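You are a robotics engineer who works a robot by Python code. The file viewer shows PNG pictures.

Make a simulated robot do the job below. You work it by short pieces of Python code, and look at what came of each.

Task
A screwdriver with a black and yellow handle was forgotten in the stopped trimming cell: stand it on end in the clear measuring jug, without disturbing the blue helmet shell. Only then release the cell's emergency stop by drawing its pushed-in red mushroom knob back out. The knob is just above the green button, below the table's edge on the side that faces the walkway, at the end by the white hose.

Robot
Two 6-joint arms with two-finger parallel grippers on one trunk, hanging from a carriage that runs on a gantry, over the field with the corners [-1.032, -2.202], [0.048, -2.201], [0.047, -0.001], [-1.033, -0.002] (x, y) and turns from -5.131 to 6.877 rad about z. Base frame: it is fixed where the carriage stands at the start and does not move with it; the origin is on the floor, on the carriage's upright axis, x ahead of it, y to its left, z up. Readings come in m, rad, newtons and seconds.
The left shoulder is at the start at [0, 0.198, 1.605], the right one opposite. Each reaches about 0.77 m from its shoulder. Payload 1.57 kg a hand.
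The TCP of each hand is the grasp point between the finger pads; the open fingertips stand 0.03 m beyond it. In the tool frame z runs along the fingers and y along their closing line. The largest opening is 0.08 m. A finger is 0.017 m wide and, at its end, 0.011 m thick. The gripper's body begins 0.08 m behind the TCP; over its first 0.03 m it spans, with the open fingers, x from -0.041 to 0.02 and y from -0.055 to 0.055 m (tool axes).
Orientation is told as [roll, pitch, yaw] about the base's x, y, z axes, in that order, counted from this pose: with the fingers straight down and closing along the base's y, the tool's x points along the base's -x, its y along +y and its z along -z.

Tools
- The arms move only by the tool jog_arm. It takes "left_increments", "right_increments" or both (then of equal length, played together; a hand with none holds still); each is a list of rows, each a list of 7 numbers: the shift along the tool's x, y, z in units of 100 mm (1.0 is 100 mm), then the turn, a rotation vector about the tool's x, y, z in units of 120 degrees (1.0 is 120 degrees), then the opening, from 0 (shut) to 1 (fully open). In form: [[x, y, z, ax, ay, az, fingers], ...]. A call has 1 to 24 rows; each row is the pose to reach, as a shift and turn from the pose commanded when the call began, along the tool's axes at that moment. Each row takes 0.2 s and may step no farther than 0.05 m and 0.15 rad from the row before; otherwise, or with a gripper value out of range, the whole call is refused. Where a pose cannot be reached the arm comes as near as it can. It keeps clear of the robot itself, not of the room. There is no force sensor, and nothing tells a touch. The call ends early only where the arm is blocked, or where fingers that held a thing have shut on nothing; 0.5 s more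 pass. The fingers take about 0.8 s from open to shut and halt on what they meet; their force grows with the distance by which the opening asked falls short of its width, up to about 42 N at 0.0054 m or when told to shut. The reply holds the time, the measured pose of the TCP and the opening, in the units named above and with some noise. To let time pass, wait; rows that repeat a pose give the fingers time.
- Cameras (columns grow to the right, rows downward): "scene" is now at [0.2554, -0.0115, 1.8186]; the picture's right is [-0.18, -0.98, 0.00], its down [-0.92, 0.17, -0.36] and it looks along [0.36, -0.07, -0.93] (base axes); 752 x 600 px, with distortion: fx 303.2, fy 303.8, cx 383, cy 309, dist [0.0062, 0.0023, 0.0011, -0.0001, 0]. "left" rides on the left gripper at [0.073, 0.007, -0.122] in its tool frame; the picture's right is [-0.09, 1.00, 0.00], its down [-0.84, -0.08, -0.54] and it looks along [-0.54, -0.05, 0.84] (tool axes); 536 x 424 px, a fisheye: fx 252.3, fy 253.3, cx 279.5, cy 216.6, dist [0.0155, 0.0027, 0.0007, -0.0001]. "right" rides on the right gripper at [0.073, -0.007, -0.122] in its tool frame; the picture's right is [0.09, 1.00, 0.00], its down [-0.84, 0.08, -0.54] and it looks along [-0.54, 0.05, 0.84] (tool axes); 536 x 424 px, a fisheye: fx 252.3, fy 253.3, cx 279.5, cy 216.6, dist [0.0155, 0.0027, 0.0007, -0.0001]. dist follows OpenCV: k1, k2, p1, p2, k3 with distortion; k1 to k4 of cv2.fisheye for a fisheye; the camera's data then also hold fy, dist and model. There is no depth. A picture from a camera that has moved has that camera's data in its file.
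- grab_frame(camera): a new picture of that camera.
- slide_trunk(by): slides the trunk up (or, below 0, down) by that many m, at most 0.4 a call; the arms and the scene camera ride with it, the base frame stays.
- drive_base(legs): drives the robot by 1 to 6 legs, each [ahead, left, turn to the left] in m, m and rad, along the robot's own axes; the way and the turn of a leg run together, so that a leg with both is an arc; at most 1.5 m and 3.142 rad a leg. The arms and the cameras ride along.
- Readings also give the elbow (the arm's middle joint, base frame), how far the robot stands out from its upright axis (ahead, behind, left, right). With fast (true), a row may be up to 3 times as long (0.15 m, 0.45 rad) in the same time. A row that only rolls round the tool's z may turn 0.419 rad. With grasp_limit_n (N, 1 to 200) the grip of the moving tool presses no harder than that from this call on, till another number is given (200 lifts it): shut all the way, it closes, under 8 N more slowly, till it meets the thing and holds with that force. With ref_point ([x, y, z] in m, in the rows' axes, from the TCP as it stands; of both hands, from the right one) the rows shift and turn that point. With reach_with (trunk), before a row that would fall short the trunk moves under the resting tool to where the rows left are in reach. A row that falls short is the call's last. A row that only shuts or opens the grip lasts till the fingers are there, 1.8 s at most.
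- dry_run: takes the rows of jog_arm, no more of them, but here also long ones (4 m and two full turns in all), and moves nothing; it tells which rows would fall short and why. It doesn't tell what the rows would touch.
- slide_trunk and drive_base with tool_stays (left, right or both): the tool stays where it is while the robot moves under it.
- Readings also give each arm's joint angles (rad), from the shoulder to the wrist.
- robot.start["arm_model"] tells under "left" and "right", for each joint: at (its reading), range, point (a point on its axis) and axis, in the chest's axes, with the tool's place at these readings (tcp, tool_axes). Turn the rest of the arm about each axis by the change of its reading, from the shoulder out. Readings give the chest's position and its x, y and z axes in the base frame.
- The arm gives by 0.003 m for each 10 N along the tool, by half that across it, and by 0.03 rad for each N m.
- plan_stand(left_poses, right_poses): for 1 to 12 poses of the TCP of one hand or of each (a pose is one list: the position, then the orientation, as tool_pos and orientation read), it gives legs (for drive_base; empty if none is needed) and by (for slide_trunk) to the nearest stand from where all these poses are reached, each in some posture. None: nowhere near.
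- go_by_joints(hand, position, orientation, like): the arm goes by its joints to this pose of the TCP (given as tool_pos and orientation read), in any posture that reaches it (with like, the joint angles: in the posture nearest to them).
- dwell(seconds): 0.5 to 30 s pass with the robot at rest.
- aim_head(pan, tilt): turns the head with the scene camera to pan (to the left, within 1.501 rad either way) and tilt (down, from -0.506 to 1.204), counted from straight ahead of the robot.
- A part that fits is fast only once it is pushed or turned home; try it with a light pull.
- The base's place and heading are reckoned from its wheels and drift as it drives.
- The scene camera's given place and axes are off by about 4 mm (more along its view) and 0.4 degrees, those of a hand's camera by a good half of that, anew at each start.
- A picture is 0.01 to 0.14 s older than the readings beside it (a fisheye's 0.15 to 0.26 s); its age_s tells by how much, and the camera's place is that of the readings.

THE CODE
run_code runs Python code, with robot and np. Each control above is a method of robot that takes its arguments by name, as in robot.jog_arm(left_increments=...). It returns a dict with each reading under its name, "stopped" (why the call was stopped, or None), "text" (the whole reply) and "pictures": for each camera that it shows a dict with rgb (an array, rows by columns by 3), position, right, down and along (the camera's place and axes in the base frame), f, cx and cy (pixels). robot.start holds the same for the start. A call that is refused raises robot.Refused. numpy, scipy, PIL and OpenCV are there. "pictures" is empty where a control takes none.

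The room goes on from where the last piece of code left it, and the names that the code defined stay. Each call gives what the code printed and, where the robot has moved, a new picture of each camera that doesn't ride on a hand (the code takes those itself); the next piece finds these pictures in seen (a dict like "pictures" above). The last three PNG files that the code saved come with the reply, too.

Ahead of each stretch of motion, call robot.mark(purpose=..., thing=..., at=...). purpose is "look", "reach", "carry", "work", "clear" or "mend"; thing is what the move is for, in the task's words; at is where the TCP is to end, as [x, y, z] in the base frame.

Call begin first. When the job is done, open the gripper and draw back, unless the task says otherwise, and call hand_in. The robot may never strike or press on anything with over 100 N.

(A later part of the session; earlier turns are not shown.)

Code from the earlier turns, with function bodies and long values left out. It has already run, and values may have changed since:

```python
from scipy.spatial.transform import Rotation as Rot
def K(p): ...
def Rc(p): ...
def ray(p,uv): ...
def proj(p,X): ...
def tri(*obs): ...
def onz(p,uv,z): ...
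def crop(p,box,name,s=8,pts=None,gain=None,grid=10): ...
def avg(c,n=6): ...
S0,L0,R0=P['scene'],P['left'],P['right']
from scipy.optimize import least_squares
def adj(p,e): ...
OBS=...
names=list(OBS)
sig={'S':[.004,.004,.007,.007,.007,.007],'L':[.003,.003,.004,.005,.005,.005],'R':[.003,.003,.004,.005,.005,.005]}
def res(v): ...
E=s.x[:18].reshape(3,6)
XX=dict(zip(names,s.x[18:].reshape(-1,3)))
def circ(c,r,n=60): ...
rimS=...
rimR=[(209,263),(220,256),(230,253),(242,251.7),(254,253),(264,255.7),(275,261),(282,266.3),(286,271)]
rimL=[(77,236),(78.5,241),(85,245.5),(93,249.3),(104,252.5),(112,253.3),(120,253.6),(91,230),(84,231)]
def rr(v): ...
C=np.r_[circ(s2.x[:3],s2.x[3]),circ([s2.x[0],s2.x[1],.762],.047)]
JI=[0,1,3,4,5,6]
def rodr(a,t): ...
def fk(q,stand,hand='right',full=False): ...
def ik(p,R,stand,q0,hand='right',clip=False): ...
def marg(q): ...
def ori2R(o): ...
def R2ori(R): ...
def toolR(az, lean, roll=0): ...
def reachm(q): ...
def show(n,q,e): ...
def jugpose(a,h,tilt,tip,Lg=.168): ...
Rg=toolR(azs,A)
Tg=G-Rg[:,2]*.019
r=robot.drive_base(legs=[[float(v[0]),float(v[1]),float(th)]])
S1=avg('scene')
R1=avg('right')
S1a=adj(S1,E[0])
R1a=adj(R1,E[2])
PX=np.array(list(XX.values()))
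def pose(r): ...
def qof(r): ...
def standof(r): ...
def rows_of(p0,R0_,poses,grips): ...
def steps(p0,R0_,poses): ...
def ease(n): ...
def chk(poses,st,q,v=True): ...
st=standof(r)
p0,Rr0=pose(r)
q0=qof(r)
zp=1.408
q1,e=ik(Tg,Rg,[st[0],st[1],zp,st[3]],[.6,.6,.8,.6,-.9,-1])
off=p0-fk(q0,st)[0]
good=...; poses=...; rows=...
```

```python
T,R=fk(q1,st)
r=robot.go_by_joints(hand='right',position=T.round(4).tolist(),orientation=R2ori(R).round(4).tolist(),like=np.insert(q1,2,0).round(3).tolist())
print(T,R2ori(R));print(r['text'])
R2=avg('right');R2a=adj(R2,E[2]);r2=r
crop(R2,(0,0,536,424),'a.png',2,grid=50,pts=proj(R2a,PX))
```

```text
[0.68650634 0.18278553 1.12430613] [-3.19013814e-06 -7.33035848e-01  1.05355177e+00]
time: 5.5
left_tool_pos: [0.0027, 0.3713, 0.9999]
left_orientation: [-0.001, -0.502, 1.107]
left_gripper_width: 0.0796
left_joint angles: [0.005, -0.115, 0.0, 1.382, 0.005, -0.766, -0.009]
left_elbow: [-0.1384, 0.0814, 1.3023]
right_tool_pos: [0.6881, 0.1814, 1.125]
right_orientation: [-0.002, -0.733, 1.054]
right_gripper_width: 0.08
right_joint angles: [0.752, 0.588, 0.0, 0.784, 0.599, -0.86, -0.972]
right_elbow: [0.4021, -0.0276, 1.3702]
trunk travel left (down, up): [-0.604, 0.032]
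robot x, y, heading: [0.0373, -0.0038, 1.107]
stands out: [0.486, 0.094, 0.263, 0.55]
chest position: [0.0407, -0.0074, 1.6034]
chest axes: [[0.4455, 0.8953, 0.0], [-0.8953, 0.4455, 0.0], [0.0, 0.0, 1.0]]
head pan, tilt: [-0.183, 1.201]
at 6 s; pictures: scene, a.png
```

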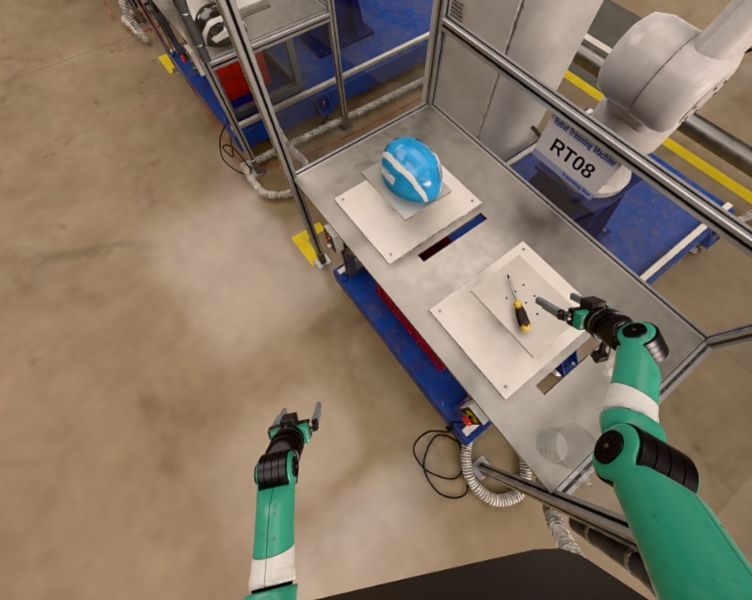

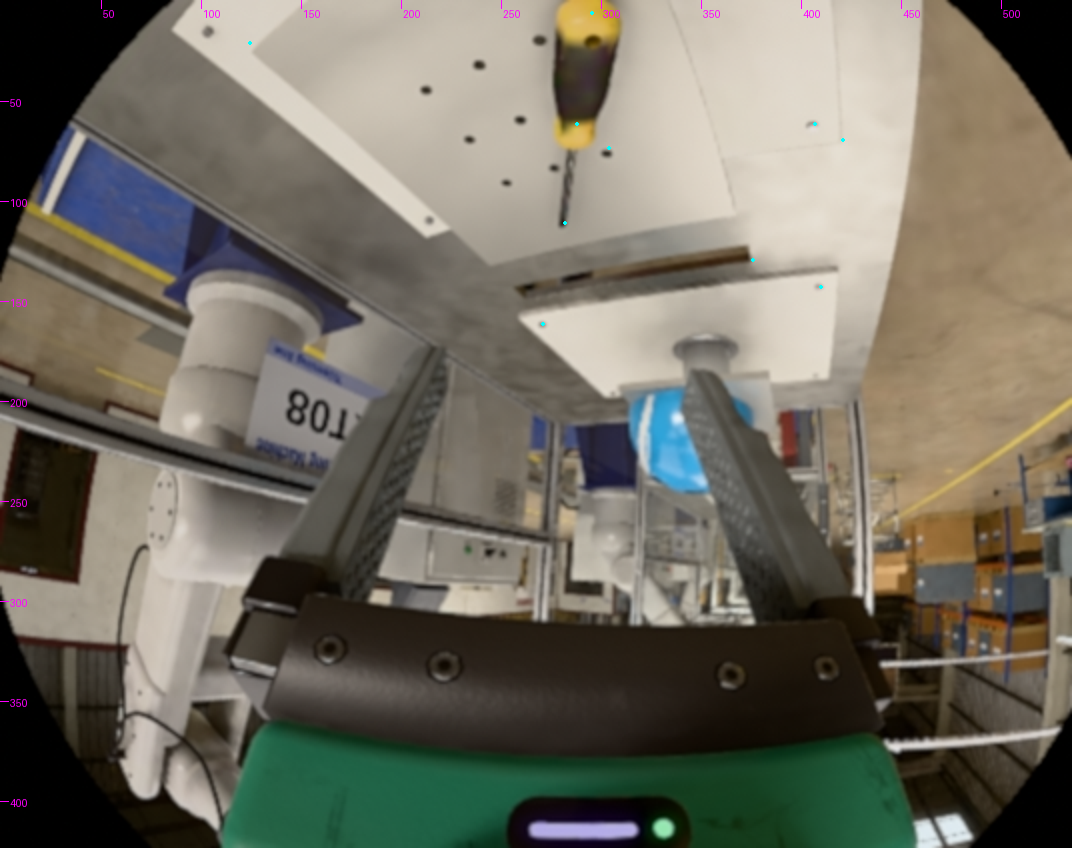

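```python
S2=avg('scene');S2a=adj(S2,E[0])
def blob(p,uv,rad=4):
    g=p['rgb'].astype(float).mean(2);u,v=uv
    for _ in range(4):
        x0,y0=int(round(u))-rad,int(round(v))-rad
        w=g[y0:y0+2*rad+1,x0:x0+2*rad+1]; bg=np.percentile(w,70); d=np.clip(bg-w-0.25*(bg-w.min()),0,None)
        yy,xx=np.mgrid[y0:y0+2*rad+1,x0:x0+2*rad+1]; u,v=(d*xx).sum()/d.sum(),(d*yy).sum()/d.sum()
    return (round(u,2),round(v,2))
VIEWS={'S':(S0,0,0),'L':(L0,1,0),'R':(R0,2,0),'S1':(S1,0,1),'R1':(R1,2,1),'R2':(R2,2,1)}
def addb(n,c,uv,rad=3): OBS.setdefault(n,{})[c]=blob(VIEWS[c][0],uv,rad)
def addp(n,c,uv): OBS.setdefault(n,{})[c]=uv
OBS.pop('t_s3',None)
for n,d in {'p_h':{'S1':(506,297.6),'R1':(58.4,258.3),'R2':(303,76.3)},
 'p_h2':{'S':(269.5,273.2),'S1':(523.2,284.6),'R2':(252.8,91)},
 'p_h3':{'S':(284.2,270.7),'S1':(534.2,295.6),'R2':(234.4,69.4)},
 'p_h4':{'S':(298.6,268.6),'S1':(545.5,307),'R2':(212.6,44.6)},
 'p_h5':{'S':(284.8,281.1),'S1':(525.6,302.3),'R2':(259.7,59.6),'R1':(26,246.7)},
 'p_h6':{'S':(299.5,278.7),'S1':(537.1,313.6),'R2':(239.2,32),'R1':(10.4,225.6)},
 'b_nr':{'S1':(505.3,386.3),'R1':(84.2,77.2)},
 'b_nl':{'S1':(439.6,310.6),'R2':(405.3,61.7)},
 'b_fl':{'S':(247.5,248.3),'S1':(523.1,248.9),'R2':(214.3,109.6)},
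 'b_fr':{'S':(331.8,235.4),'S1':(591.2,313),'R2':(103.6,15.6)},
 'b_2nr':{'S1':(390.4,254),'R2':(409,143)},
 'b_2fr':{'S1':(472,200.4),'R2':(270.8,162)}}.items():
    for c,uv in d.items(): addb(n,c,uv,5 if c=='R2' or (c=='R1' and n=='b_nr') else 3)
addp('tip','S1',(507.3,274.3));addp('tip','R1',(63.8,289.5));addp('tip','R2',(280.8,113))
addp('neck','S1',(517.4,304));addp('neck','R1',(39,247));addp('butt','S1',(525.5,327.3));addp('butt','R1',(20,206))
addp('knob','R1',(184.2,22.5));addp('ring','R1',(173.5,28.6));addp('c_nr','R1',(90.5,51.5));addp('p_fr','R2',(124.5,24.3))
def basecorr(p,b):
    q=dict(p);R=rodr([0,0,1],b[2]);q['position']=R@p['position']+[b[0],b[1],0]
    for k in['right','down','along']:q[k]=R@p[k]
    return q
def BA(cur=1,nb=2):
    global XX,CA,E,names,Bd
    names=list(OBS);vs=list(VIEWS);nv=len(vs)
    X0=np.array([XX[n] if n in XX else tri(*[(VIEWS[c][0],uv) for c,uv in OBS[n].items()])[0] for n in names])
    idx={c:[i for i,n in enumerate(names) if c in OBS[n]] for c in vs}
    uvs={c:np.array([OBS[names[i]][c] for i in idx[c]]) for c in vs}
    w=np.array([0.3 if n[:2]=='b_' or n[:3]=='p_h' else 0.6 if n[:2] in('p_','c_') else 1. for n in names])
    def mk(v):
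        E=v[:18].reshape(3,6);B=v[18:18+3*nb].reshape(nb,3);D=v[18+3*nb:18+3*nb+6*nv].reshape(nv,6);X=v[18+3*nb+6*nv:].reshape(-1,3)
        return E,B,D,X,{c:basecorr(adj(VIEWS[c][0],E[VIEWS[c][1]]+D[i]),B[VIEWS[c][2]]) for i,c in enumerate(vs)}
    def res(v):
        E,B,D,X,cs=mk(v);r=[]
        for c in vs: r.append(((proj(cs[c],X[idx[c]])-uvs[c])/w[idx[c],None]).ravel())
        for i,c in enumerate('SLR'): r.append(E[i]/sig[c]*1.3)
        for i in range(nb): r.append(B[i]/([1e-5]*3 if i==cur else [.004,.004,.01]))
        r.append((D/[.0007,.0007,.0007,.002,.002,.002]).ravel())
        for g in ['p_','b_','c_','t_']:
            z=np.array([x[2] for n,x in zip(names,X) if n.startswith(g)]); r.append((z-z.mean())/0.0005)
        return np.concatenate(r)
    s=least_squares(res,np.r_[np.zeros(18+3*nb+6*nv),X0.ravel()],loss='soft_l1',f_scale=1.5,x_scale=1e-3,max_nfev=40)
    E,Bd,D,X,CA=mk(s.x);XX=dict(zip(names,X));print(s.cost,E.round(4),Bd.round(4),sep='\n')
    for n in names: print(n,XX[n].round(4),{c:round(float(np.linalg.norm(proj(CA[c],XX[n])[0]-uv)),1) for c,uv in OBS[n].items()})
BA()
crop(R2,(240,0,340,125),'a.png',8,pts=proj(CA['R2'],np.array(list(XX.values()))))
crop(S2,(440,385,620,505),'b.png',6,pts=proj(adj(S2,E[0]),np.r_[C,np.array(list(XX.values()))]))
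```

```text
183.8577282742895
[[-0.0008  0.001  -0.0075 -0.0041 -0.0035 -0.0009]
 [ 0.0026  0.0001  0.004  -0.0017  0.0023  0.0029]
 [-0.003  -0.0009  0.0006  0.0024  0.0008  0.0016]]
[[-0.0009  0.0029 -0.0005]
 [ 0.     -0.      0.    ]]
tip [0.7835 0.3489 0.9016] {'S': 0.5, 'L': 0.3, 'R': 0.2, 'S1': 0.2, 'R1': 1.9, 'R2': 0.7}
neck [0.7289 0.2521 0.9068] {'S': 0.7, 'L': 0.9, 'S1': 0.2, 'R1': 1.2}
butt [0.6882 0.1809 0.9115] {'S': 0.2, 'L': 1.0, 'S1': 0.4, 'R1': 1.0}
p_nr [0.6445 0.1007 0.8984] {'S': 0.7, 'L': 0.7}
p_fr [0.8727 0.0971 0.8985] {'S': 0.1, 'L': 0.2, 'R2': 0.1}
p_h [0.722  0.2905 0.8965] {'S': 0.2, 'L': 0.4, 'R': 0.3, 'S1': 0.2, 'R1': 2.3, 'R2': 0.6}
b_nr [0.5607 0.0709 0.7746] {'S': 0.2, 'L': 0.4, 'S1': 0.3, 'R1': 0.6}
b_nl [0.562  0.4104 0.7746] {'S': 0.2, 'L': 0.2, 'R': 0.3, 'S1': 0.1, 'R2': 0.6}
b_2nr [0.5623 0.7115 0.7747] {'S': 0.1, 'L': 0.1, 'S1': 0.2, 'R2': 0.1}
b_2fr [1.0049 0.712  0.7747] {'S': 0.3, 'L': 0.1, 'R': 0.1, 'S1': 0.5, 'R2': 8.8}
c_nl [0.5342 0.4404 0.7705] {'S': 0.3, 'L': 0.2, 'R': 0.4}
c_nr [0.5319 0.041  0.7704] {'S': 0.4, 'L': 0.4, 'R1': 0.1}
t_s1 [0.655  0.6517 0.758 ] {'S': 0.3, 'L': 0.3, 'R': 0.1}
t_s2 [0.6527 0.0101 0.758 ] {'S': 0.2, 'R': 0.1}
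t_c [ 0.4521 -0.2366  0.758 ] {'L': 0.1, 'R': 0.0}
knob [0.4112 0.051  0.6482] {'S': 0.1, 'L': 0.2, 'R': 0.1, 'R1': 0.1}
ring [0.4347 0.0508 0.6478] {'L': 0.3, 'R': 0.3, 'R1': 0.5}
box_tr [0.4412 0.0132 0.6793] {'L': 0.0, 'R': 0.0}
box_tl [0.4396 0.088  0.6838] {'L': 0.1, 'R': 0.1}
jugb [ 0.5564 -0.1478  0.7544] {'S': 0.1, 'R': 0.1}
spout [ 0.5859 -0.0872  0.906 ] {'S': 0.6, 'L': 0.1, 'R': 0.3}
p_h2 [0.801  0.2897 0.8985] {'S': 0.3, 'S1': 0.1, 'R2': 0.1}
p_h3 [0.8012 0.2401 0.8985] {'S': 0.1, 'S1': 0.1, 'R2': 0.0}
p_h4 [0.8009 0.1904 0.8986] {'S': 0.1, 'S1': 0.1, 'R2': 0.1}
p_h5 [0.7611 0.24   0.8992] {'S': 0.3, 'S1': 0.4, 'R2': 0.2, 'R1': 5.5}
p_h6 [0.7611 0.1903 0.8995] {'S': 0.2, 'S1': 0.2, 'R2': 0.2, 'R1': 5.4}
b_fl [0.9986 0.4106 0.7746] {'S': 0.8, 'S1': 0.7, 'R2': 2.0}
b_fr [1.0014 0.0713 0.7747] {'S': 0.3, 'S1': 0.2, 'R2': 0.2}
at 6 s; pictures: a.png, b.png
```

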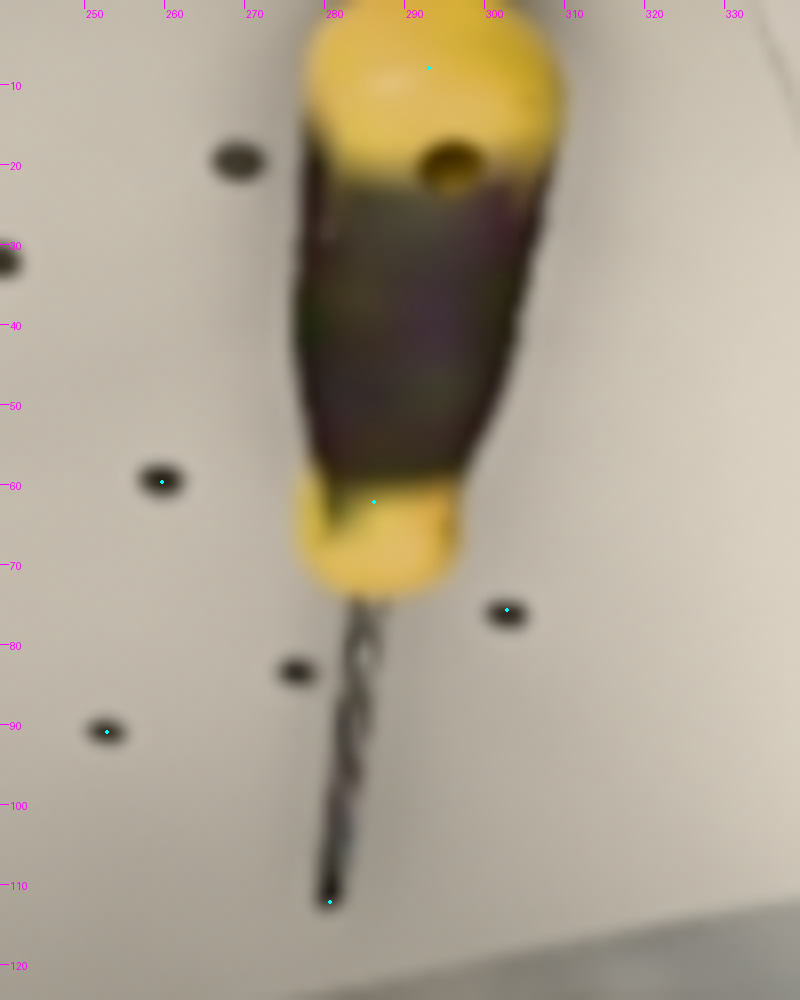

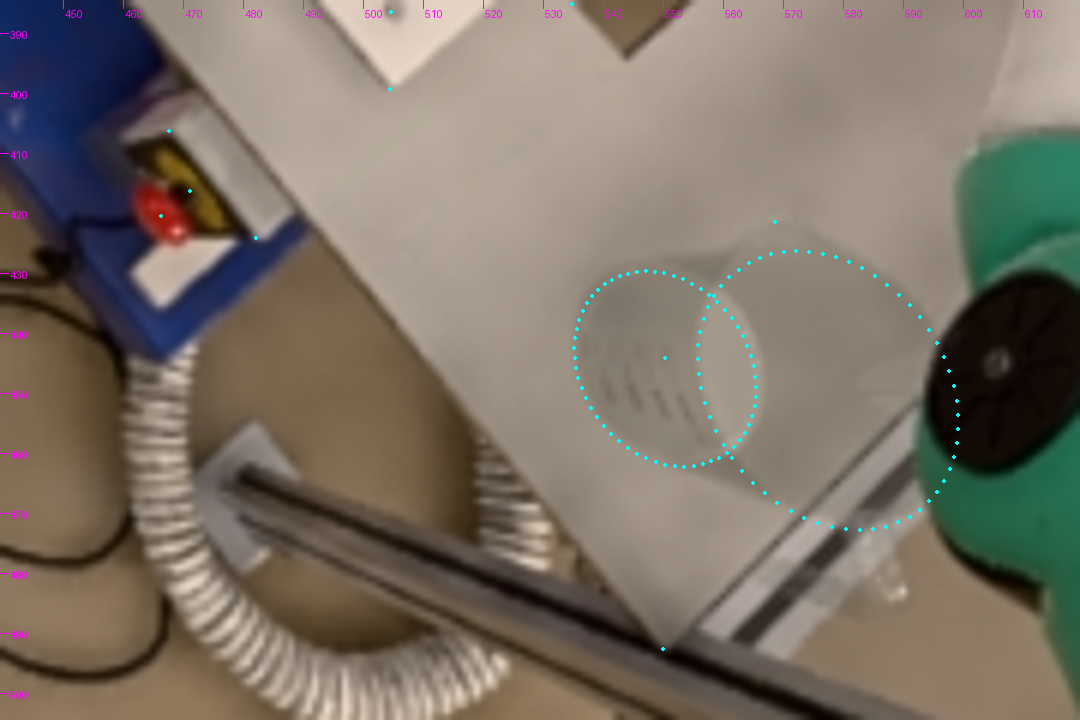

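```python
addp('p_h5','R1',(26,246.7));addp('p_h6','R1',(10.4,225.6));addp('p_h','R1',(58.4,258.3));addp('b_2fr','R2',(270.8,162));addp('b_fl','R2',(214.3,109.6))
addp('knob','S1',(466.3,420.1))
BA()
```

```text
108.43381519551964
[[-0.0012  0.0006 -0.0078 -0.0044 -0.0029 -0.0013]
 [ 0.0025  0.0004  0.0039 -0.0012  0.0022  0.0029]
 [-0.0031 -0.0009  0.0004  0.0019  0.0005  0.0011]]
[[-0.0001  0.0025  0.0003]
 [ 0.     -0.     -0.    ]]
tip [0.7838 0.3491 0.9017] {'S': 0.5, 'L': 0.2, 'R': 0.3, 'S1': 0.2, 'R1': 1.8, 'R2': 0.8}
neck [0.7293 0.2521 0.9069] {'S': 0.7, 'L': 0.8, 'S1': 0.2, 'R1': 1.1}
butt [0.6887 0.1809 0.9116] {'S': 0.2, 'L': 1.0, 'S1': 0.4, 'R1': 0.9}
p_nr [0.645  0.1006 0.8985] {'S': 0.7, 'L': 0.7}
p_fr [0.873  0.097  0.8986] {'S': 0.1, 'L': 0.2, 'R2': 0.1}
p_h [0.7222 0.2905 0.8966] {'S': 0.2, 'L': 0.4, 'R': 0.3, 'S1': 0.2, 'R1': 2.3, 'R2': 0.7}
b_nr [0.5612 0.0707 0.7747] {'S': 0.2, 'L': 0.3, 'S1': 0.2, 'R1': 0.7}
b_nl [0.5622 0.4103 0.7747] {'S': 0.1, 'L': 0.2, 'R': 0.3, 'S1': 0.1, 'R2': 0.5}
b_2nr [0.5624 0.7115 0.7748] {'S': 0.0, 'L': 0.1, 'S1': 0.2, 'R2': 0.0}
b_2fr [1.0031 0.7115 0.7748] {'S': 0.0, 'L': 0.2, 'R': 0.1, 'S1': 0.1, 'R2': 0.1}
c_nl [0.5343 0.4402 0.7706] {'S': 0.4, 'L': 0.2, 'R': 0.3}
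c_nr [0.5324 0.0409 0.7705] {'S': 0.4, 'L': 0.4, 'R1': 0.2}
t_s1 [0.6548 0.6515 0.7582] {'S': 0.2, 'L': 0.3, 'R': 0.2}
t_s2 [0.6533 0.0101 0.7581] {'S': 0.1, 'R': 0.1}
t_c [ 0.4531 -0.2369  0.7582] {'L': 0.1, 'R': 0.0}
knob [0.4117 0.0509 0.6481] {'S': 0.1, 'L': 0.2, 'R': 0.1, 'R1': 0.2, 'S1': 0.5}
ring [0.4353 0.0505 0.6478] {'L': 0.3, 'R': 0.3, 'R1': 0.6}
box_tr [0.4418 0.0129 0.6793] {'L': 0.1, 'R': 0.1}
box_tl [0.4402 0.0877 0.6839] {'L': 0.1, 'R': 0.1}
jugb [ 0.557  -0.1479  0.7552] {'S': 0.2, 'R': 0.1}
spout [ 0.5866 -0.0872  0.9062] {'S': 0.7, 'L': 0.1, 'R': 0.3}
p_h2 [0.8014 0.2898 0.8986] {'S': 0.3, 'S1': 0.1, 'R2': 0.1}
p_h3 [0.8015 0.2401 0.8987] {'S': 0.1, 'S1': 0.0, 'R2': 0.0}
p_h4 [0.8012 0.1903 0.8987] {'S': 0.1, 'S1': 0.1, 'R2': 0.1}
p_h5 [0.7614 0.24   0.8993] {'S': 0.3, 'S1': 0.3, 'R2': 0.2, 'R1': 5.5}
p_h6 [0.7613 0.1903 0.8996] {'S': 0.1, 'S1': 0.1, 'R2': 0.2, 'R1': 5.4}
b_fl [1.0021 0.4109 0.7747] {'S': 0.0, 'S1': 0.1, 'R2': 0.0}
b_fr [1.0019 0.0713 0.7748] {'S': 0.2, 'S1': 0.2, 'R2': 0.2}
at 6 s; pictures: none, as the robot has not moved
```

```python
OBS['p_h5'].pop('R1');OBS['p_h6'].pop('R1')
addp('p_h3','R1',(26,246.7));addp('p_h4','R1',(10.4,225.6));addp('p_h2','R1',(42.1,266.5))
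BA()
```

```text
14.369534607464507
[[-0.0011  0.0021 -0.0026 -0.0051 -0.0015 -0.0002]
 [ 0.0014  0.0012  0.0036 -0.0014  0.001   0.0027]
 [-0.0011 -0.0014 -0.0029  0.0007 -0.0033 -0.0001]]
[[ 0.0013  0.0024 -0.0005]
 [-0.     -0.      0.    ]]
tip [0.7809 0.3453 0.9048] {'S': 0.3, 'L': 0.2, 'R': 0.4, 'S1': 0.1, 'R1': 0.4, 'R2': 0.0}
neck [0.726  0.2496 0.9116] {'S': 0.2, 'L': 0.3, 'S1': 0.3, 'R1': 0.2}
butt [0.6859 0.179  0.9161] {'S': 0.2, 'L': 0.3, 'S1': 0.1, 'R1': 0.3}
p_nr [0.6448 0.0986 0.899 ] {'S': 0.5, 'L': 0.3}
p_fr [0.8704 0.0944 0.8991] {'S': 0.3, 'L': 0.4, 'R2': 0.2}
p_h [0.7199 0.2871 0.899 ] {'S': 0.2, 'L': 0.4, 'R': 0.1, 'S1': 0.1, 'R1': 0.2, 'R2': 0.2}
b_nr [0.5604 0.0693 0.778 ] {'S': 0.1, 'L': 0.3, 'S1': 0.2, 'R1': 0.1}
b_nl [0.5613 0.4061 0.7778] {'S': 0.1, 'L': 0.2, 'R': 0.2, 'S1': 0.1, 'R2': 0.7}
b_2nr [0.5621 0.7047 0.7779] {'S': 0.0, 'L': 0.1, 'S1': 0.1, 'R2': 0.0}
b_2fr [0.9993 0.7039 0.7779] {'S': 0.1, 'L': 0.1, 'R': 0.0, 'S1': 0.2, 'R2': 0.0}
c_nl [0.5336 0.4357 0.7739] {'S': 0.4, 'L': 0.2, 'R': 0.3}
c_nr [0.5319 0.0393 0.7739] {'S': 0.4, 'L': 0.4, 'R1': 0.2}
t_s1 [0.6537 0.6451 0.7612] {'S': 0.3, 'L': 0.3, 'R': 0.2}
t_s2 [0.652  0.009  0.7612] {'S': 0.1, 'R': 0.1}
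t_c [ 0.4524 -0.2371  0.7612] {'L': 0.1, 'R': 0.1}
knob [0.4116 0.0497 0.652 ] {'S': 0.0, 'L': 0.4, 'R': 0.2, 'R1': 0.2, 'S1': 0.5}
ring [0.4351 0.0492 0.6516] {'L': 0.4, 'R': 0.2, 'R1': 0.5}
box_tr [0.4414 0.0119 0.683 ] {'L': 0.0, 'R': 0.0}
box_tl [0.4398 0.0862 0.6877] {'L': 0.2, 'R': 0.2}
jugb [ 0.5551 -0.1481  0.7598] {'S': 0.1, 'R': 0.0}
spout [ 0.5851 -0.0873  0.9091] {'S': 0.6, 'L': 0.3, 'R': 0.3}
p_h2 [0.7991 0.2866 0.8992] {'S': 0.2, 'S1': 0.1, 'R2': 0.1, 'R1': 0.1}
p_h3 [0.7993 0.2374 0.899 ] {'S': 0.1, 'S1': 0.1, 'R2': 0.1, 'R1': 0.1}
p_h4 [0.7989 0.1878 0.899 ] {'S': 0.0, 'S1': 0.1, 'R2': 0.0, 'R1': 0.1}
p_h5 [0.7593 0.2375 0.899 ] {'S': 0.1, 'S1': 0.1, 'R2': 0.1}
p_h6 [0.7592 0.188  0.8991] {'S': 0.1, 'S1': 0.1, 'R2': 0.1}
b_fl [0.9979 0.4057 0.7778] {'S': 0.1, 'S1': 0.1, 'R2': 0.1}
b_fr [0.9969 0.0684 0.7779] {'S': 0.0, 'S1': 0.1, 'R2': 0.1}
at 6 s; pictures: none, as the robot has not moved
```

```python
robot.mark(purpose='reach',thing='screwdriver',at=[0.688,0.182,0.931])
r=robot.slide_trunk(by=-0.194);print(r['text'])
R3=avg('right');R3a=adj(R3,E[2]);r3=r
u=XX['tip']-XX['butt'];u/=np.linalg.norm(u)
PX=np.array(list(XX.values()))
p,R=pose(r)
ft=np.array([p+R@[x,y,z] for x in(-.0085,.0085) for y in(-.04,.04) for z in(0,.03)])
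crop(R3,(130,80,450,330),'a.png',4,grid=20,pts=proj(R3a,np.r_[PX,ft]))
print(R.T@(XX['butt']-p),R.T@(XX['tip']-p))
```

```text
time: 8.4
left_tool_pos: [0.0029, 0.3702, 0.8081]
left_orientation: [-0.001, -0.502, 1.107]
left_gripper_width: 0.0796
left_joint angles: [0.005, -0.115, 0.0, 1.388, 0.003, -0.77, -0.009]
left_elbow: [-0.1382, 0.0822, 1.1075]
right_tool_pos: [0.6869, 0.1829, 0.9311]
right_orientation: [0.0, -0.733, 1.054]
right_gripper_width: 0.08
right_joint angles: [0.75, 0.59, 0.0, 0.782, 0.599, -0.862, -0.97]
right_elbow: [0.4022, -0.0271, 1.1778]
trunk travel left (down, up): [-0.41, 0.226]
robot x, y, heading: [0.0373, -0.0038, 1.107]
stands out: [0.486, 0.094, 0.263, 0.55]
chest position: [0.0396, -0.0051, 1.4108]
chest axes: [[0.4455, 0.8953, 0.0], [-0.8953, 0.4455, 0.0], [0.0, 0.0, 1.0]]
head pan, tilt: [-0.183, 1.201]
[ 0.01288123 -0.00106644  0.00859025] [-0.12180817 -0.00147469  0.1450468 ]
at 8 s; pictures: scene, a.png
```

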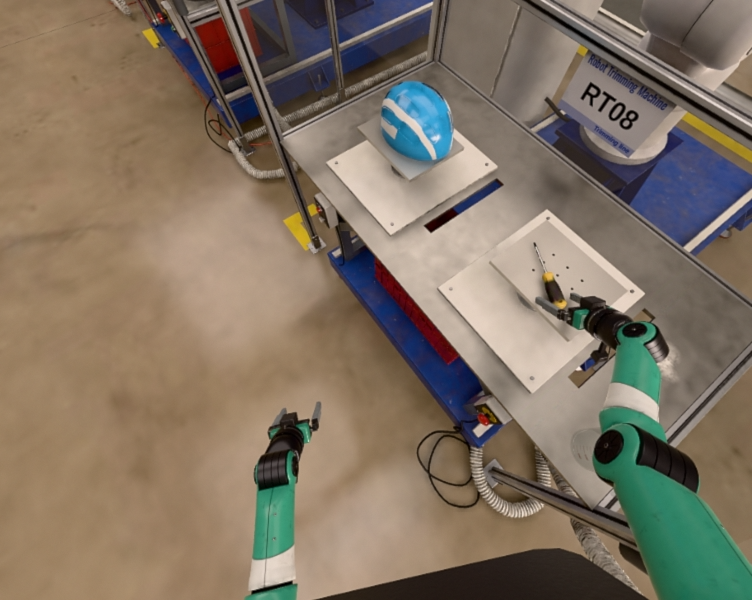

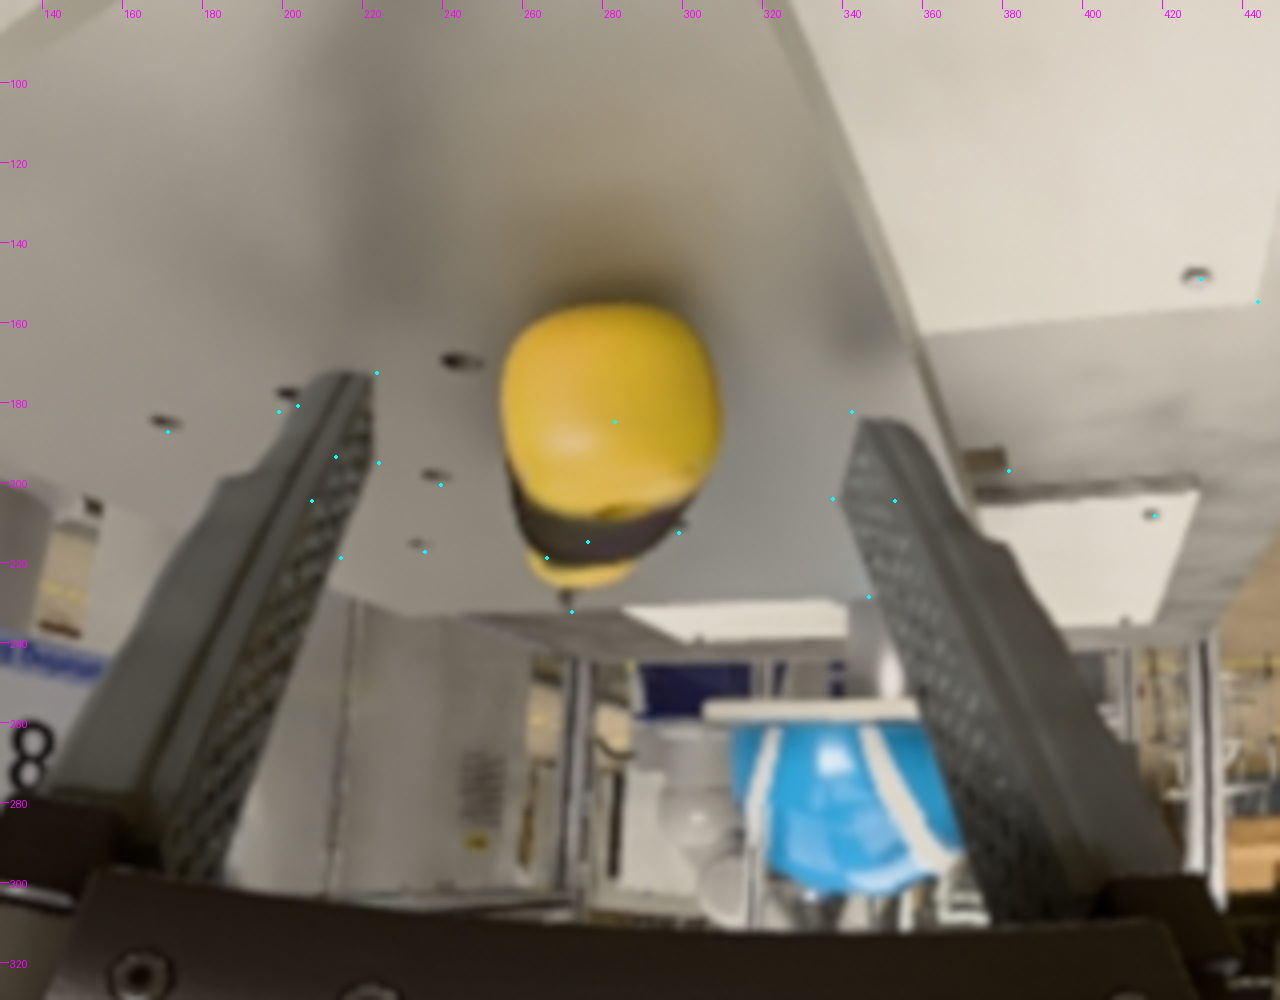

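```python
S3=avg('scene')
VIEWS['R3']=(R3,2,1);VIEWS['S3']=(S3,0,1)
for n,uv in {'p_h4':(170.8,185),'p_h2':(234.3,215.2),'p_h5':(238.3,198.1),'b_nl':(428.6,148.6),'b_2nr':(417.2,208),'tip':(271,230.3)}.items(): addp(n,'R3',uv)
addp('p_h9','R3',(245,169.7));addp('p_h9','R2',(269.3,19.7))
S3a=adj(S3,E[0])
for n in['b_nr','b_nl','b_fl','b_fr','b_2nr','b_2fr','p_h','p_h2','p_h3','p_h4']:
    addb(n,'S3',tuple(proj(S3a,XX[n])[0]),3)
BA()
print(R.T@(XX['butt']-p),R.T@(XX['tip']-p), CA['R3']['position']-R3['position'])
```

```text
18.66976761297417
[[-0.0017  0.0012 -0.0047 -0.0042 -0.0013 -0.0008]
 [ 0.002   0.0008  0.0045 -0.0012  0.0018  0.0025]
 [-0.0021 -0.0008 -0.0019  0.0003 -0.002  -0.0015]]
[[ 0.0014  0.0027 -0.0006]
 [-0.     -0.      0.    ]]
tip [0.7839 0.3474 0.903 ] {'S': 0.3, 'L': 0.2, 'R': 0.3, 'S1': 0.1, 'R1': 0.5, 'R2': 0.1, 'R3': 0.2}
neck [0.7286 0.2512 0.91  ] {'S': 0.3, 'L': 0.2, 'S1': 0.3, 'R1': 0.2}
butt [0.6884 0.1803 0.9146] {'S': 0.2, 'L': 0.3, 'S1': 0.2, 'R1': 0.3}
p_nr [0.6474 0.0995 0.8972] {'S': 0.5, 'L': 0.3}
p_fr [0.8743 0.0953 0.8973] {'S': 0.3, 'L': 0.5, 'R2': 0.2}
p_h [0.7224 0.2889 0.8973] {'S': 0.2, 'L': 0.4, 'R': 0.0, 'S1': 0.1, 'R1': 0.2, 'R2': 0.2, 'S3': 0.1}
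b_nr [0.5622 0.0702 0.7762] {'S': 0.1, 'L': 0.3, 'S1': 0.1, 'R1': 0.1, 'S3': 0.1}
b_nl [0.5629 0.408  0.7762] {'S': 0.1, 'L': 0.2, 'R': 0.2, 'S1': 0.1, 'R2': 0.9, 'R3': 0.1, 'S3': 0.1}
b_2nr [0.5636 0.7075 0.7761] {'S': 0.0, 'L': 0.1, 'S1': 0.1, 'R2': 0.1, 'R3': 0.0, 'S3': 0.2}
b_2fr [1.0027 0.7077 0.7761] {'S': 0.1, 'L': 0.2, 'R': 0.0, 'S1': 0.2, 'R2': 0.1, 'S3': 0.1}
c_nl [0.5351 0.4378 0.772 ] {'S': 0.4, 'L': 0.1, 'R': 0.3}
c_nr [0.5338 0.04   0.7719] {'S': 0.4, 'L': 0.4, 'R1': 0.2}
t_s1 [0.6557 0.6483 0.759 ] {'S': 0.2, 'L': 0.3, 'R': 0.3}
t_s2 [0.6546 0.0094 0.759 ] {'S': 0.1, 'R': 0.1}
t_c [ 0.4544 -0.2378  0.759 ] {'L': 0.1, 'R': 0.1}
knob [0.4132 0.0502 0.6492] {'S': 0.0, 'L': 0.4, 'R': 0.3, 'R1': 0.2, 'S1': 0.5}
ring [0.4368 0.0497 0.6488] {'L': 0.4, 'R': 0.2, 'R1': 0.5}
box_tr [0.4432 0.0122 0.6804] {'L': 0.1, 'R': 0.1}
box_tl [0.4415 0.0869 0.6851] {'L': 0.3, 'R': 0.3}
jugb [ 0.5572 -0.1484  0.7578] {'S': 0.1, 'R': 0.0}
spout [ 0.5876 -0.0874  0.9074] {'S': 0.5, 'L': 0.3, 'R': 0.3}
p_h2 [0.8023 0.2885 0.8973] {'S': 0.2, 'S1': 0.1, 'R2': 0.3, 'R1': 0.1, 'R3': 0.1, 'S3': 0.1}
p_h3 [0.8023 0.239  0.8973] {'S': 0.1, 'S1': 0.1, 'R2': 0.1, 'R1': 0.1, 'S3': 0.1}
p_h4 [0.802  0.1892 0.8973] {'S': 0.0, 'S1': 0.1, 'R2': 0.1, 'R1': 0.1, 'R3': 0.1, 'S3': 0.2}
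p_h5 [0.7622 0.2392 0.8971] {'S': 0.1, 'S1': 0.1, 'R2': 0.1, 'R3': 0.1}
p_h6 [0.7621 0.1893 0.8973] {'S': 0.1, 'S1': 0.1, 'R2': 0.1}
b_fl [1.0014 0.4081 0.776 ] {'S': 0.1, 'S1': 0.1, 'R2': 0.2, 'S3': 0.2}
b_fr [1.0011 0.0693 0.7761] {'S': 0.0, 'S1': 0.1, 'R2': 0.0, 'S3': 0.1}
p_h9 [0.7221 0.1894 0.8972] {'R3': 0.0, 'R2': 0.0}
[ 0.01217581 -0.0025644   0.01123231] [-0.12309663 -0.00304538  0.14869765] [ 0.00070197 -0.00267006  0.00030974]
at 8 s; pictures: none, as the robot has not moved
```

```python
p0,Rr0=pose(r)
pg=p0+[0,0,-.002]-Rr0[:,1]*.001
rows=rows_of(p0,Rr0,[(pg,Rr0),(pg,Rr0)],[0.7,0])
rg=robot.jog_arm(right_increments=rows);print(rg['stopped'],rg['right_tool_pos'],rg['right_gripper_width'])
R4=avg('right',3)
crop(R4,(130,80,450,330),'a.png',3,grid=20)
if rg['stopped'] is None and .024<rg['right_gripper_width']<.04:
    robot.mark(purpose='carry',thing='screwdriver',at=[0.50,-0.135,0.94])
    r=robot.slide_trunk(by=0.205);print(r['text'])
    R5=avg('right');S5=avg('scene');r5=r
    crop(R5,(130,80,450,330),'b.png',3,grid=20)
    crop(S5,(480,200,680,380),'c.png',5)
```

```text
None [0.6879, 0.1826, 0.9283] 0.0325
time: 12.8
left_tool_pos: [0.0033, 0.3713, 1.0098]
left_orientation: [-0.001, -0.502, 1.107]
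left_gripper_width: 0.0796
left_joint angles: [0.007, -0.113, 0.0, 1.377, 0.005, -0.763, -0.01]
left_elbow: [-0.1373, 0.0815, 1.3128]
right_tool_pos: [0.6874, 0.1829, 1.1328]
right_orientation: [0.002, -0.73, 1.052]
right_gripper_width: 0.0325
right_joint angles: [0.752, 0.6, 0.0, 0.749, 0.611, -0.846, -0.99]
right_elbow: [0.4078, -0.027, 1.3833]
trunk travel left (down, up): [-0.615, 0.021]
robot x, y, heading: [0.0373, -0.0038, 1.107]
stands out: [0.485, 0.094, 0.263, 0.538]
chest position: [0.0401, -0.006, 1.6158]
chest axes: [[0.4455, 0.8953, 0.0], [-0.8953, 0.4455, 0.0], [0.0, 0.0, 1.0]]
head pan, tilt: [-0.183, 1.201]
at 13 s; pictures: scene, a.png, b.png, c.png
```

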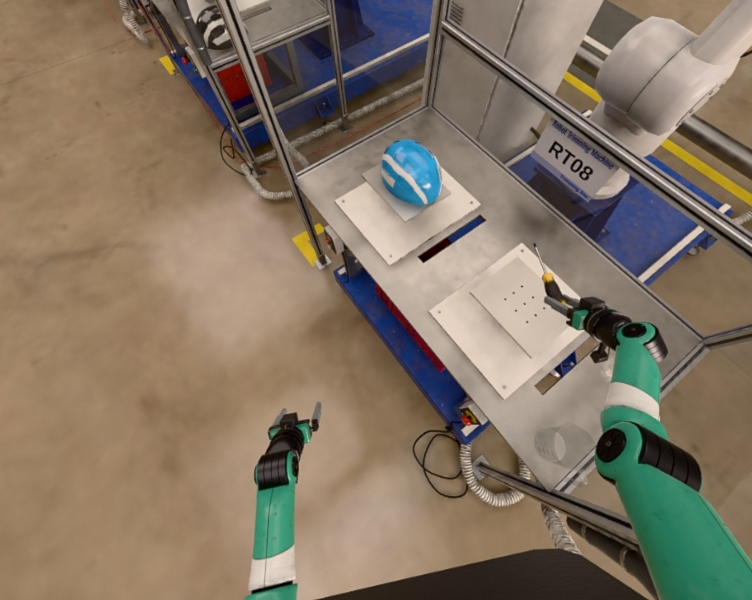

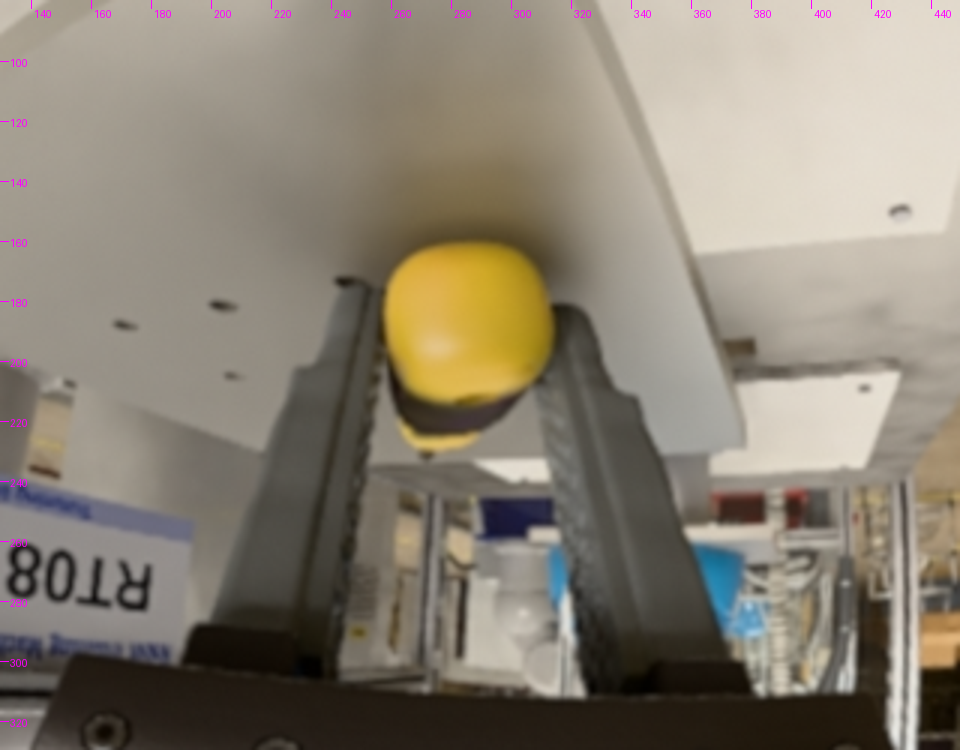

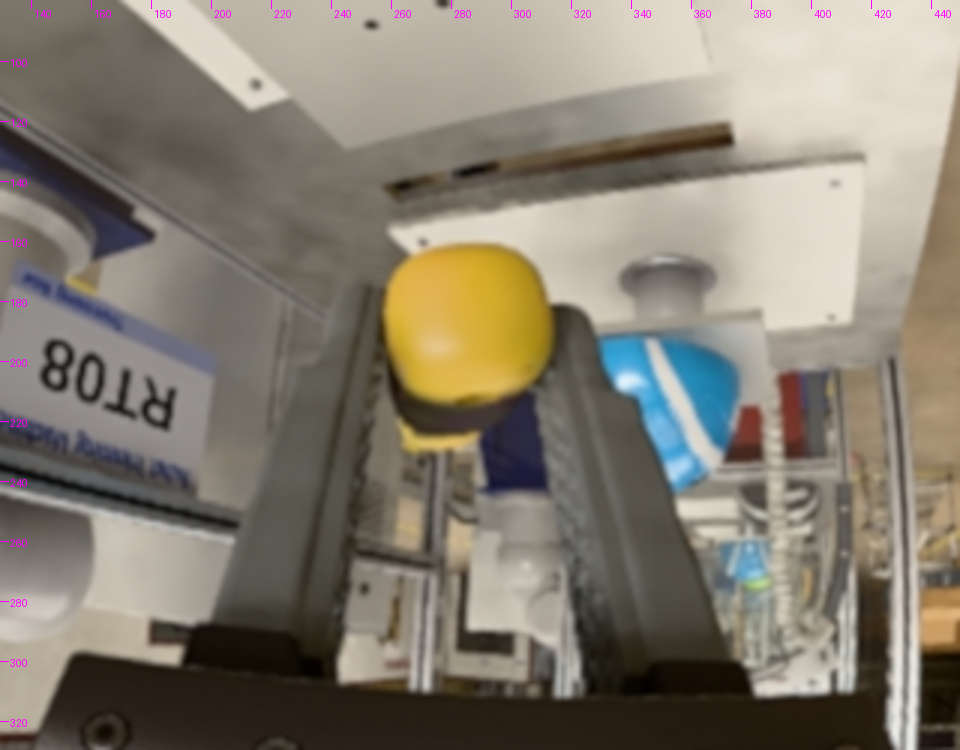

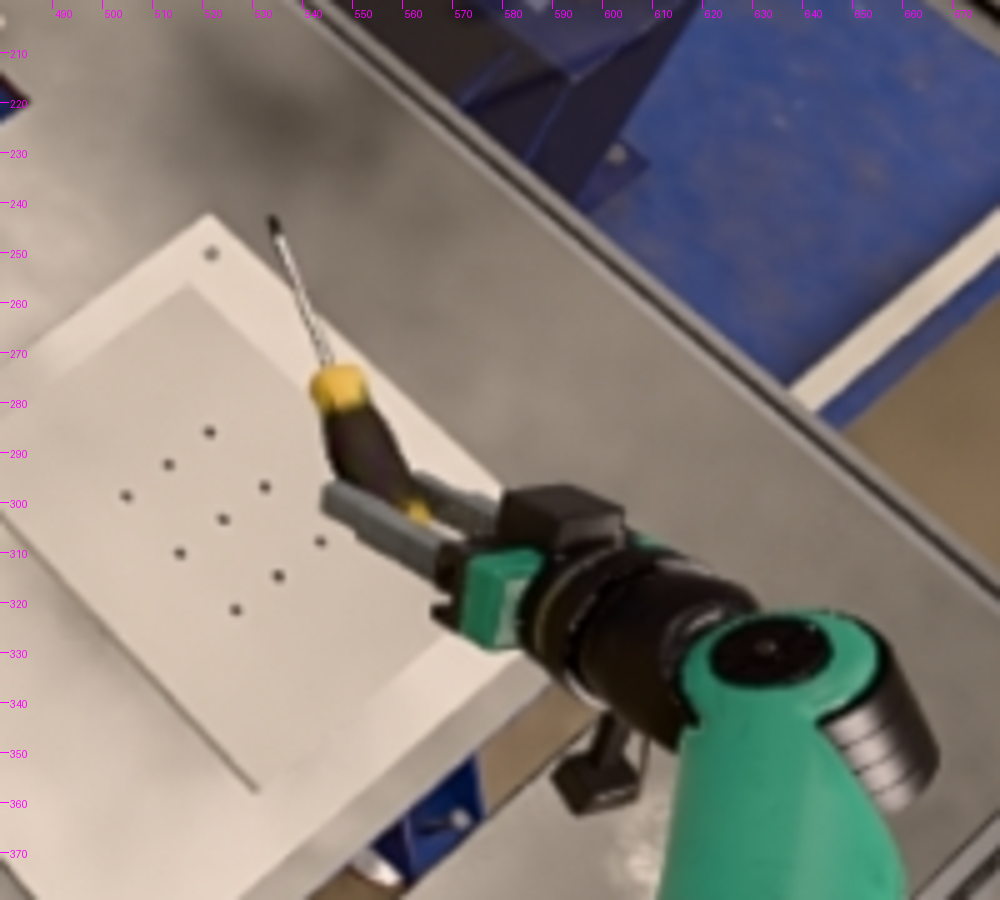

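```python
def rr(v):
    out=[];C=circ(v[:3],v[3],3000)
    for p,pts in((CA['S'],rimS),(CA['R'],rimR),(CA['L'],rimL[1:7]),(CA['S1'],[(556,444),(557.3,436),(557.7,453),(560.5,459.5),(572,426.3)])):
        q=proj(p,C); out+=[np.min(np.linalg.norm(q-np.array(uv),axis=1)) for uv in pts]
    return out
s2=least_squares(rr,[.555,-.148,.905,.057],diff_step=1e-3,loss='soft_l1');print(s2.x,np.round(s2.fun,1));RIM=s2.x
pgr,Rgr=pose(rg);tipT=Rgr.T@(XX['tip']-pgr);buttT=Rgr.T@(XX['butt']-pgr);print(tipT,buttT)
p0,Rr0=pose(r);S5a=adj(S5,E[0])
o,d=ray(S5a,(533.9,242.6));o=Rr0.T@(o-p0);d=Rr0.T@d;print('scene ray at y=0',o-d*o[1]/d[1],d)
print(proj(S5a,p0+Rr0@tipT))
tipT=np.array([-.1215,0,.1485]);buttT[1]=0
uT=(tipT-buttT)/np.linalg.norm(tipT-buttT);al=np.degrees(np.arccos(uT[2]));print(al)
def jugpose(h,tilt,tip):
    R=toolR(h,al-tilt,180);return np.array(tip)-R@tipT,R
st=standof(r);q0=qof(r);off=p0-fk(q0,st)[0];print(off)
for h in(-5,-10,-15,-20):
    hv=np.array([np.cos(np.radians(h)),np.sin(np.radians(h)),0])
    pj,Rj=jugpose(h,-16,np.r_[RIM[:2],.94]+hv*.007);q2,e=ik(pj,Rj,st,[.7,-.4,1.6,-1.2,-.65,-1.7]);show(f'{h} {pj.round(3)} {(Rj@uT).round(2)}',q2,e)
H=-15;hv=np.array([np.cos(np.radians(H)),np.sin(np.radians(H)),0])
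pj,Rj=jugpose(H,-16,np.r_[RIM[:2],.94]+hv*.007);q2,e=ik(pj,Rj,st,[.7,-.4,1.6,-1.2,-.65,-1.7])
def trap(n,k=3):
    v=np.minimum(np.minimum(np.arange(1,n+1),np.arange(n,0,-1))-.3,k);return np.cumsum(v)/v.sum()
poses=[]
for s_ in trap(22):
    T,R,pts,_=fk(q0+(q2-q0)*s_,st,full=True);poses.append((T+off*(1-s_),R))
    print(T.round(3),'tip',(T+R@tipT).round(3),'cam',(T+R@[.09,0,-.122]).round(3),'wr',pts[4].round(3),'el',pts[2].round(3))
print(steps(p0,Rr0,poses))
rows=rows_of(p0,Rr0,poses,[0]*22);print(robot.dry_run(right_increments=rows)['text'])
```

```text
[ 0.55282105 -0.14699353  0.90655294  0.0572084 ] [0.5 0.5 0.3 0.2 0.4 0.2 0.4 0.9 0.7 0.7 0.4 0.1 0.2 0.2 0.  0.1 0.1 0.2
 0.2 0.4 0.  0.1 0.2 0.1 0.5 0.6 0.3 0.3 0.4 0.9 0.6]
[-0.12450746 -0.00174893  0.14671029] [ 0.01049021 -0.00157001  0.00897437]
scene ray at y=0 [-0.12492792  0.          0.14055179] [ 0.1762454  -0.49567632  0.85043668]
[[533.28655575 242.36218724]]
43.410269785760775
[ 4.48671468e-04  1.42169719e-04 -9.53468991e-05]
    -5 [ 0.494 -0.142  1.12 ] [ 0.27 -0.02 -0.96] [ 1.46 -0.54  1.8   0.77 -0.33 -4.02] e 0.0 wrist 0.63 reach 0.151 min -1.02
    -10 [ 0.495 -0.137  1.12 ] [ 0.27 -0.05 -0.96] [ 1.2  -0.54  1.8  -0.3  -0.23 -2.81] e 0.0 wrist 0.73 reach 0.152 min 0.19
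    -15 [ 0.496 -0.132  1.12 ] [ 0.27 -0.07 -0.96] [ 0.96 -0.53  1.79 -0.94 -0.44 -2.03] e 0.0 wrist 0.52 reach 0.15 min 0.52
    -20 [ 0.497 -0.127  1.12 ] [ 0.26 -0.09 -0.96] [ 0.77 -0.49  1.78 -1.07 -0.68 -1.79] e 0.0 wrist 0.28 reach 0.147 min 0.28
[0.686 0.178 1.129] tip [0.779 0.343 1.097] cam [0.613 0.049 1.161] wr [0.61  0.05  1.297] el [ 0.402 -0.027  1.382]
[0.684 0.166 1.119] tip [0.774 0.331 1.083] cam [0.612 0.037 1.154] wr [0.604 0.045 1.291] el [ 0.395 -0.031  1.376]
[0.679 0.146 1.104] tip [0.767 0.311 1.06 ] cam [0.61  0.018 1.146] wr [0.593 0.037 1.28 ] el [ 0.384 -0.037  1.366]
[0.674 0.124 1.09 ] tip [0.757 0.288 1.036] cam [ 0.606 -0.002  1.139] wr [0.58  0.028 1.27 ] el [ 0.37  -0.043  1.356]
[0.667 0.103 1.077] tip [0.747 0.265 1.013] cam [ 0.602 -0.022  1.134] wr [0.566 0.019 1.26 ] el [ 0.356 -0.05   1.348]
[0.66  0.082 1.067] tip [0.737 0.241 0.992] cam [ 0.597 -0.04   1.132] wr [0.552 0.01  1.251] el [ 0.342 -0.056  1.34 ]
[0.652 0.061 1.059] tip [0.726 0.216 0.973] cam [ 0.591 -0.057  1.132] wr [0.537 0.002 1.243] el [ 0.327 -0.062  1.333]
[0.643 0.04  1.053] tip [0.714 0.19  0.956] cam [ 0.585 -0.073  1.134] wr [ 0.522 -0.006  1.236] el [ 0.311 -0.068  1.327]
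[0.634 0.021 1.048] tip [0.702 0.164 0.94 ] cam [ 0.577 -0.087  1.138] wr [ 0.506 -0.014  1.23 ] el [ 0.295 -0.074  1.321]
[0.624 0.002 1.046] tip [0.69  0.137 0.927] cam [ 0.569 -0.099  1.144] wr [ 0.49  -0.022  1.225] el [ 0.279 -0.079  1.317]
[ 0.614 -0.016  1.046] tip [0.677 0.109 0.915] cam [ 0.56  -0.11   1.152] wr [ 0.473 -0.029  1.221] el [ 0.262 -0.084  1.314]
[ 0.603 -0.033  1.047] tip [0.665 0.082 0.906] cam [ 0.55  -0.119  1.16 ] wr [ 0.457 -0.036  1.218] el [ 0.245 -0.088  1.312]
[ 0.592 -0.049  1.05 ] tip [0.652 0.054 0.9  ] cam [ 0.539 -0.125  1.17 ] wr [ 0.44  -0.043  1.216] el [ 0.228 -0.093  1.311]
[ 0.58  -0.064  1.055] tip [0.639 0.026 0.896] cam [ 0.528 -0.13   1.181] wr [ 0.422 -0.049  1.215] el [ 0.211 -0.097  1.311]
[ 0.568 -0.078  1.061] tip [ 0.627 -0.002  0.895] cam [ 0.516 -0.133  1.192] wr [ 0.405 -0.055  1.215] el [ 0.193 -0.1    1.312]
[ 0.556 -0.09   1.069] tip [ 0.614 -0.029  0.896] cam [ 0.503 -0.134  1.204] wr [ 0.388 -0.061  1.216] el [ 0.176 -0.103  1.314]
[ 0.543 -0.102  1.078] tip [ 0.602 -0.057  0.901] cam [ 0.49  -0.133  1.216] wr [ 0.371 -0.066  1.218] el [ 0.159 -0.106  1.317]
[ 0.53  -0.111  1.088] tip [ 0.59  -0.083  0.908] cam [ 0.477 -0.13   1.228] wr [ 0.354 -0.071  1.221] el [ 0.142 -0.109  1.321]
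[ 0.518 -0.12   1.099] tip [ 0.578 -0.108  0.917] cam [ 0.463 -0.126  1.24 ] wr [ 0.337 -0.075  1.225] el [ 0.125 -0.111  1.326]
[ 0.506 -0.127  1.11 ] tip [ 0.568 -0.13   0.928] cam [ 0.45  -0.122  1.251] wr [ 0.322 -0.079  1.23 ] el [ 0.11  -0.112  1.332]
[ 0.499 -0.13   1.117] tip [ 0.562 -0.143  0.936] cam [ 0.442 -0.118  1.257] wr [ 0.313 -0.081  1.233] el [ 0.101 -0.113  1.335]
[ 0.496 -0.132  1.12 ] tip [ 0.56  -0.149  0.94 ] cam [ 0.439 -0.116  1.26 ] wr [ 0.309 -0.082  1.235] el [ 0.097 -0.113  1.337]
(np.float64(0.02657967140410873), 0.12650733209482695)
every row is in reach
at 13 s; pictures: scene
```

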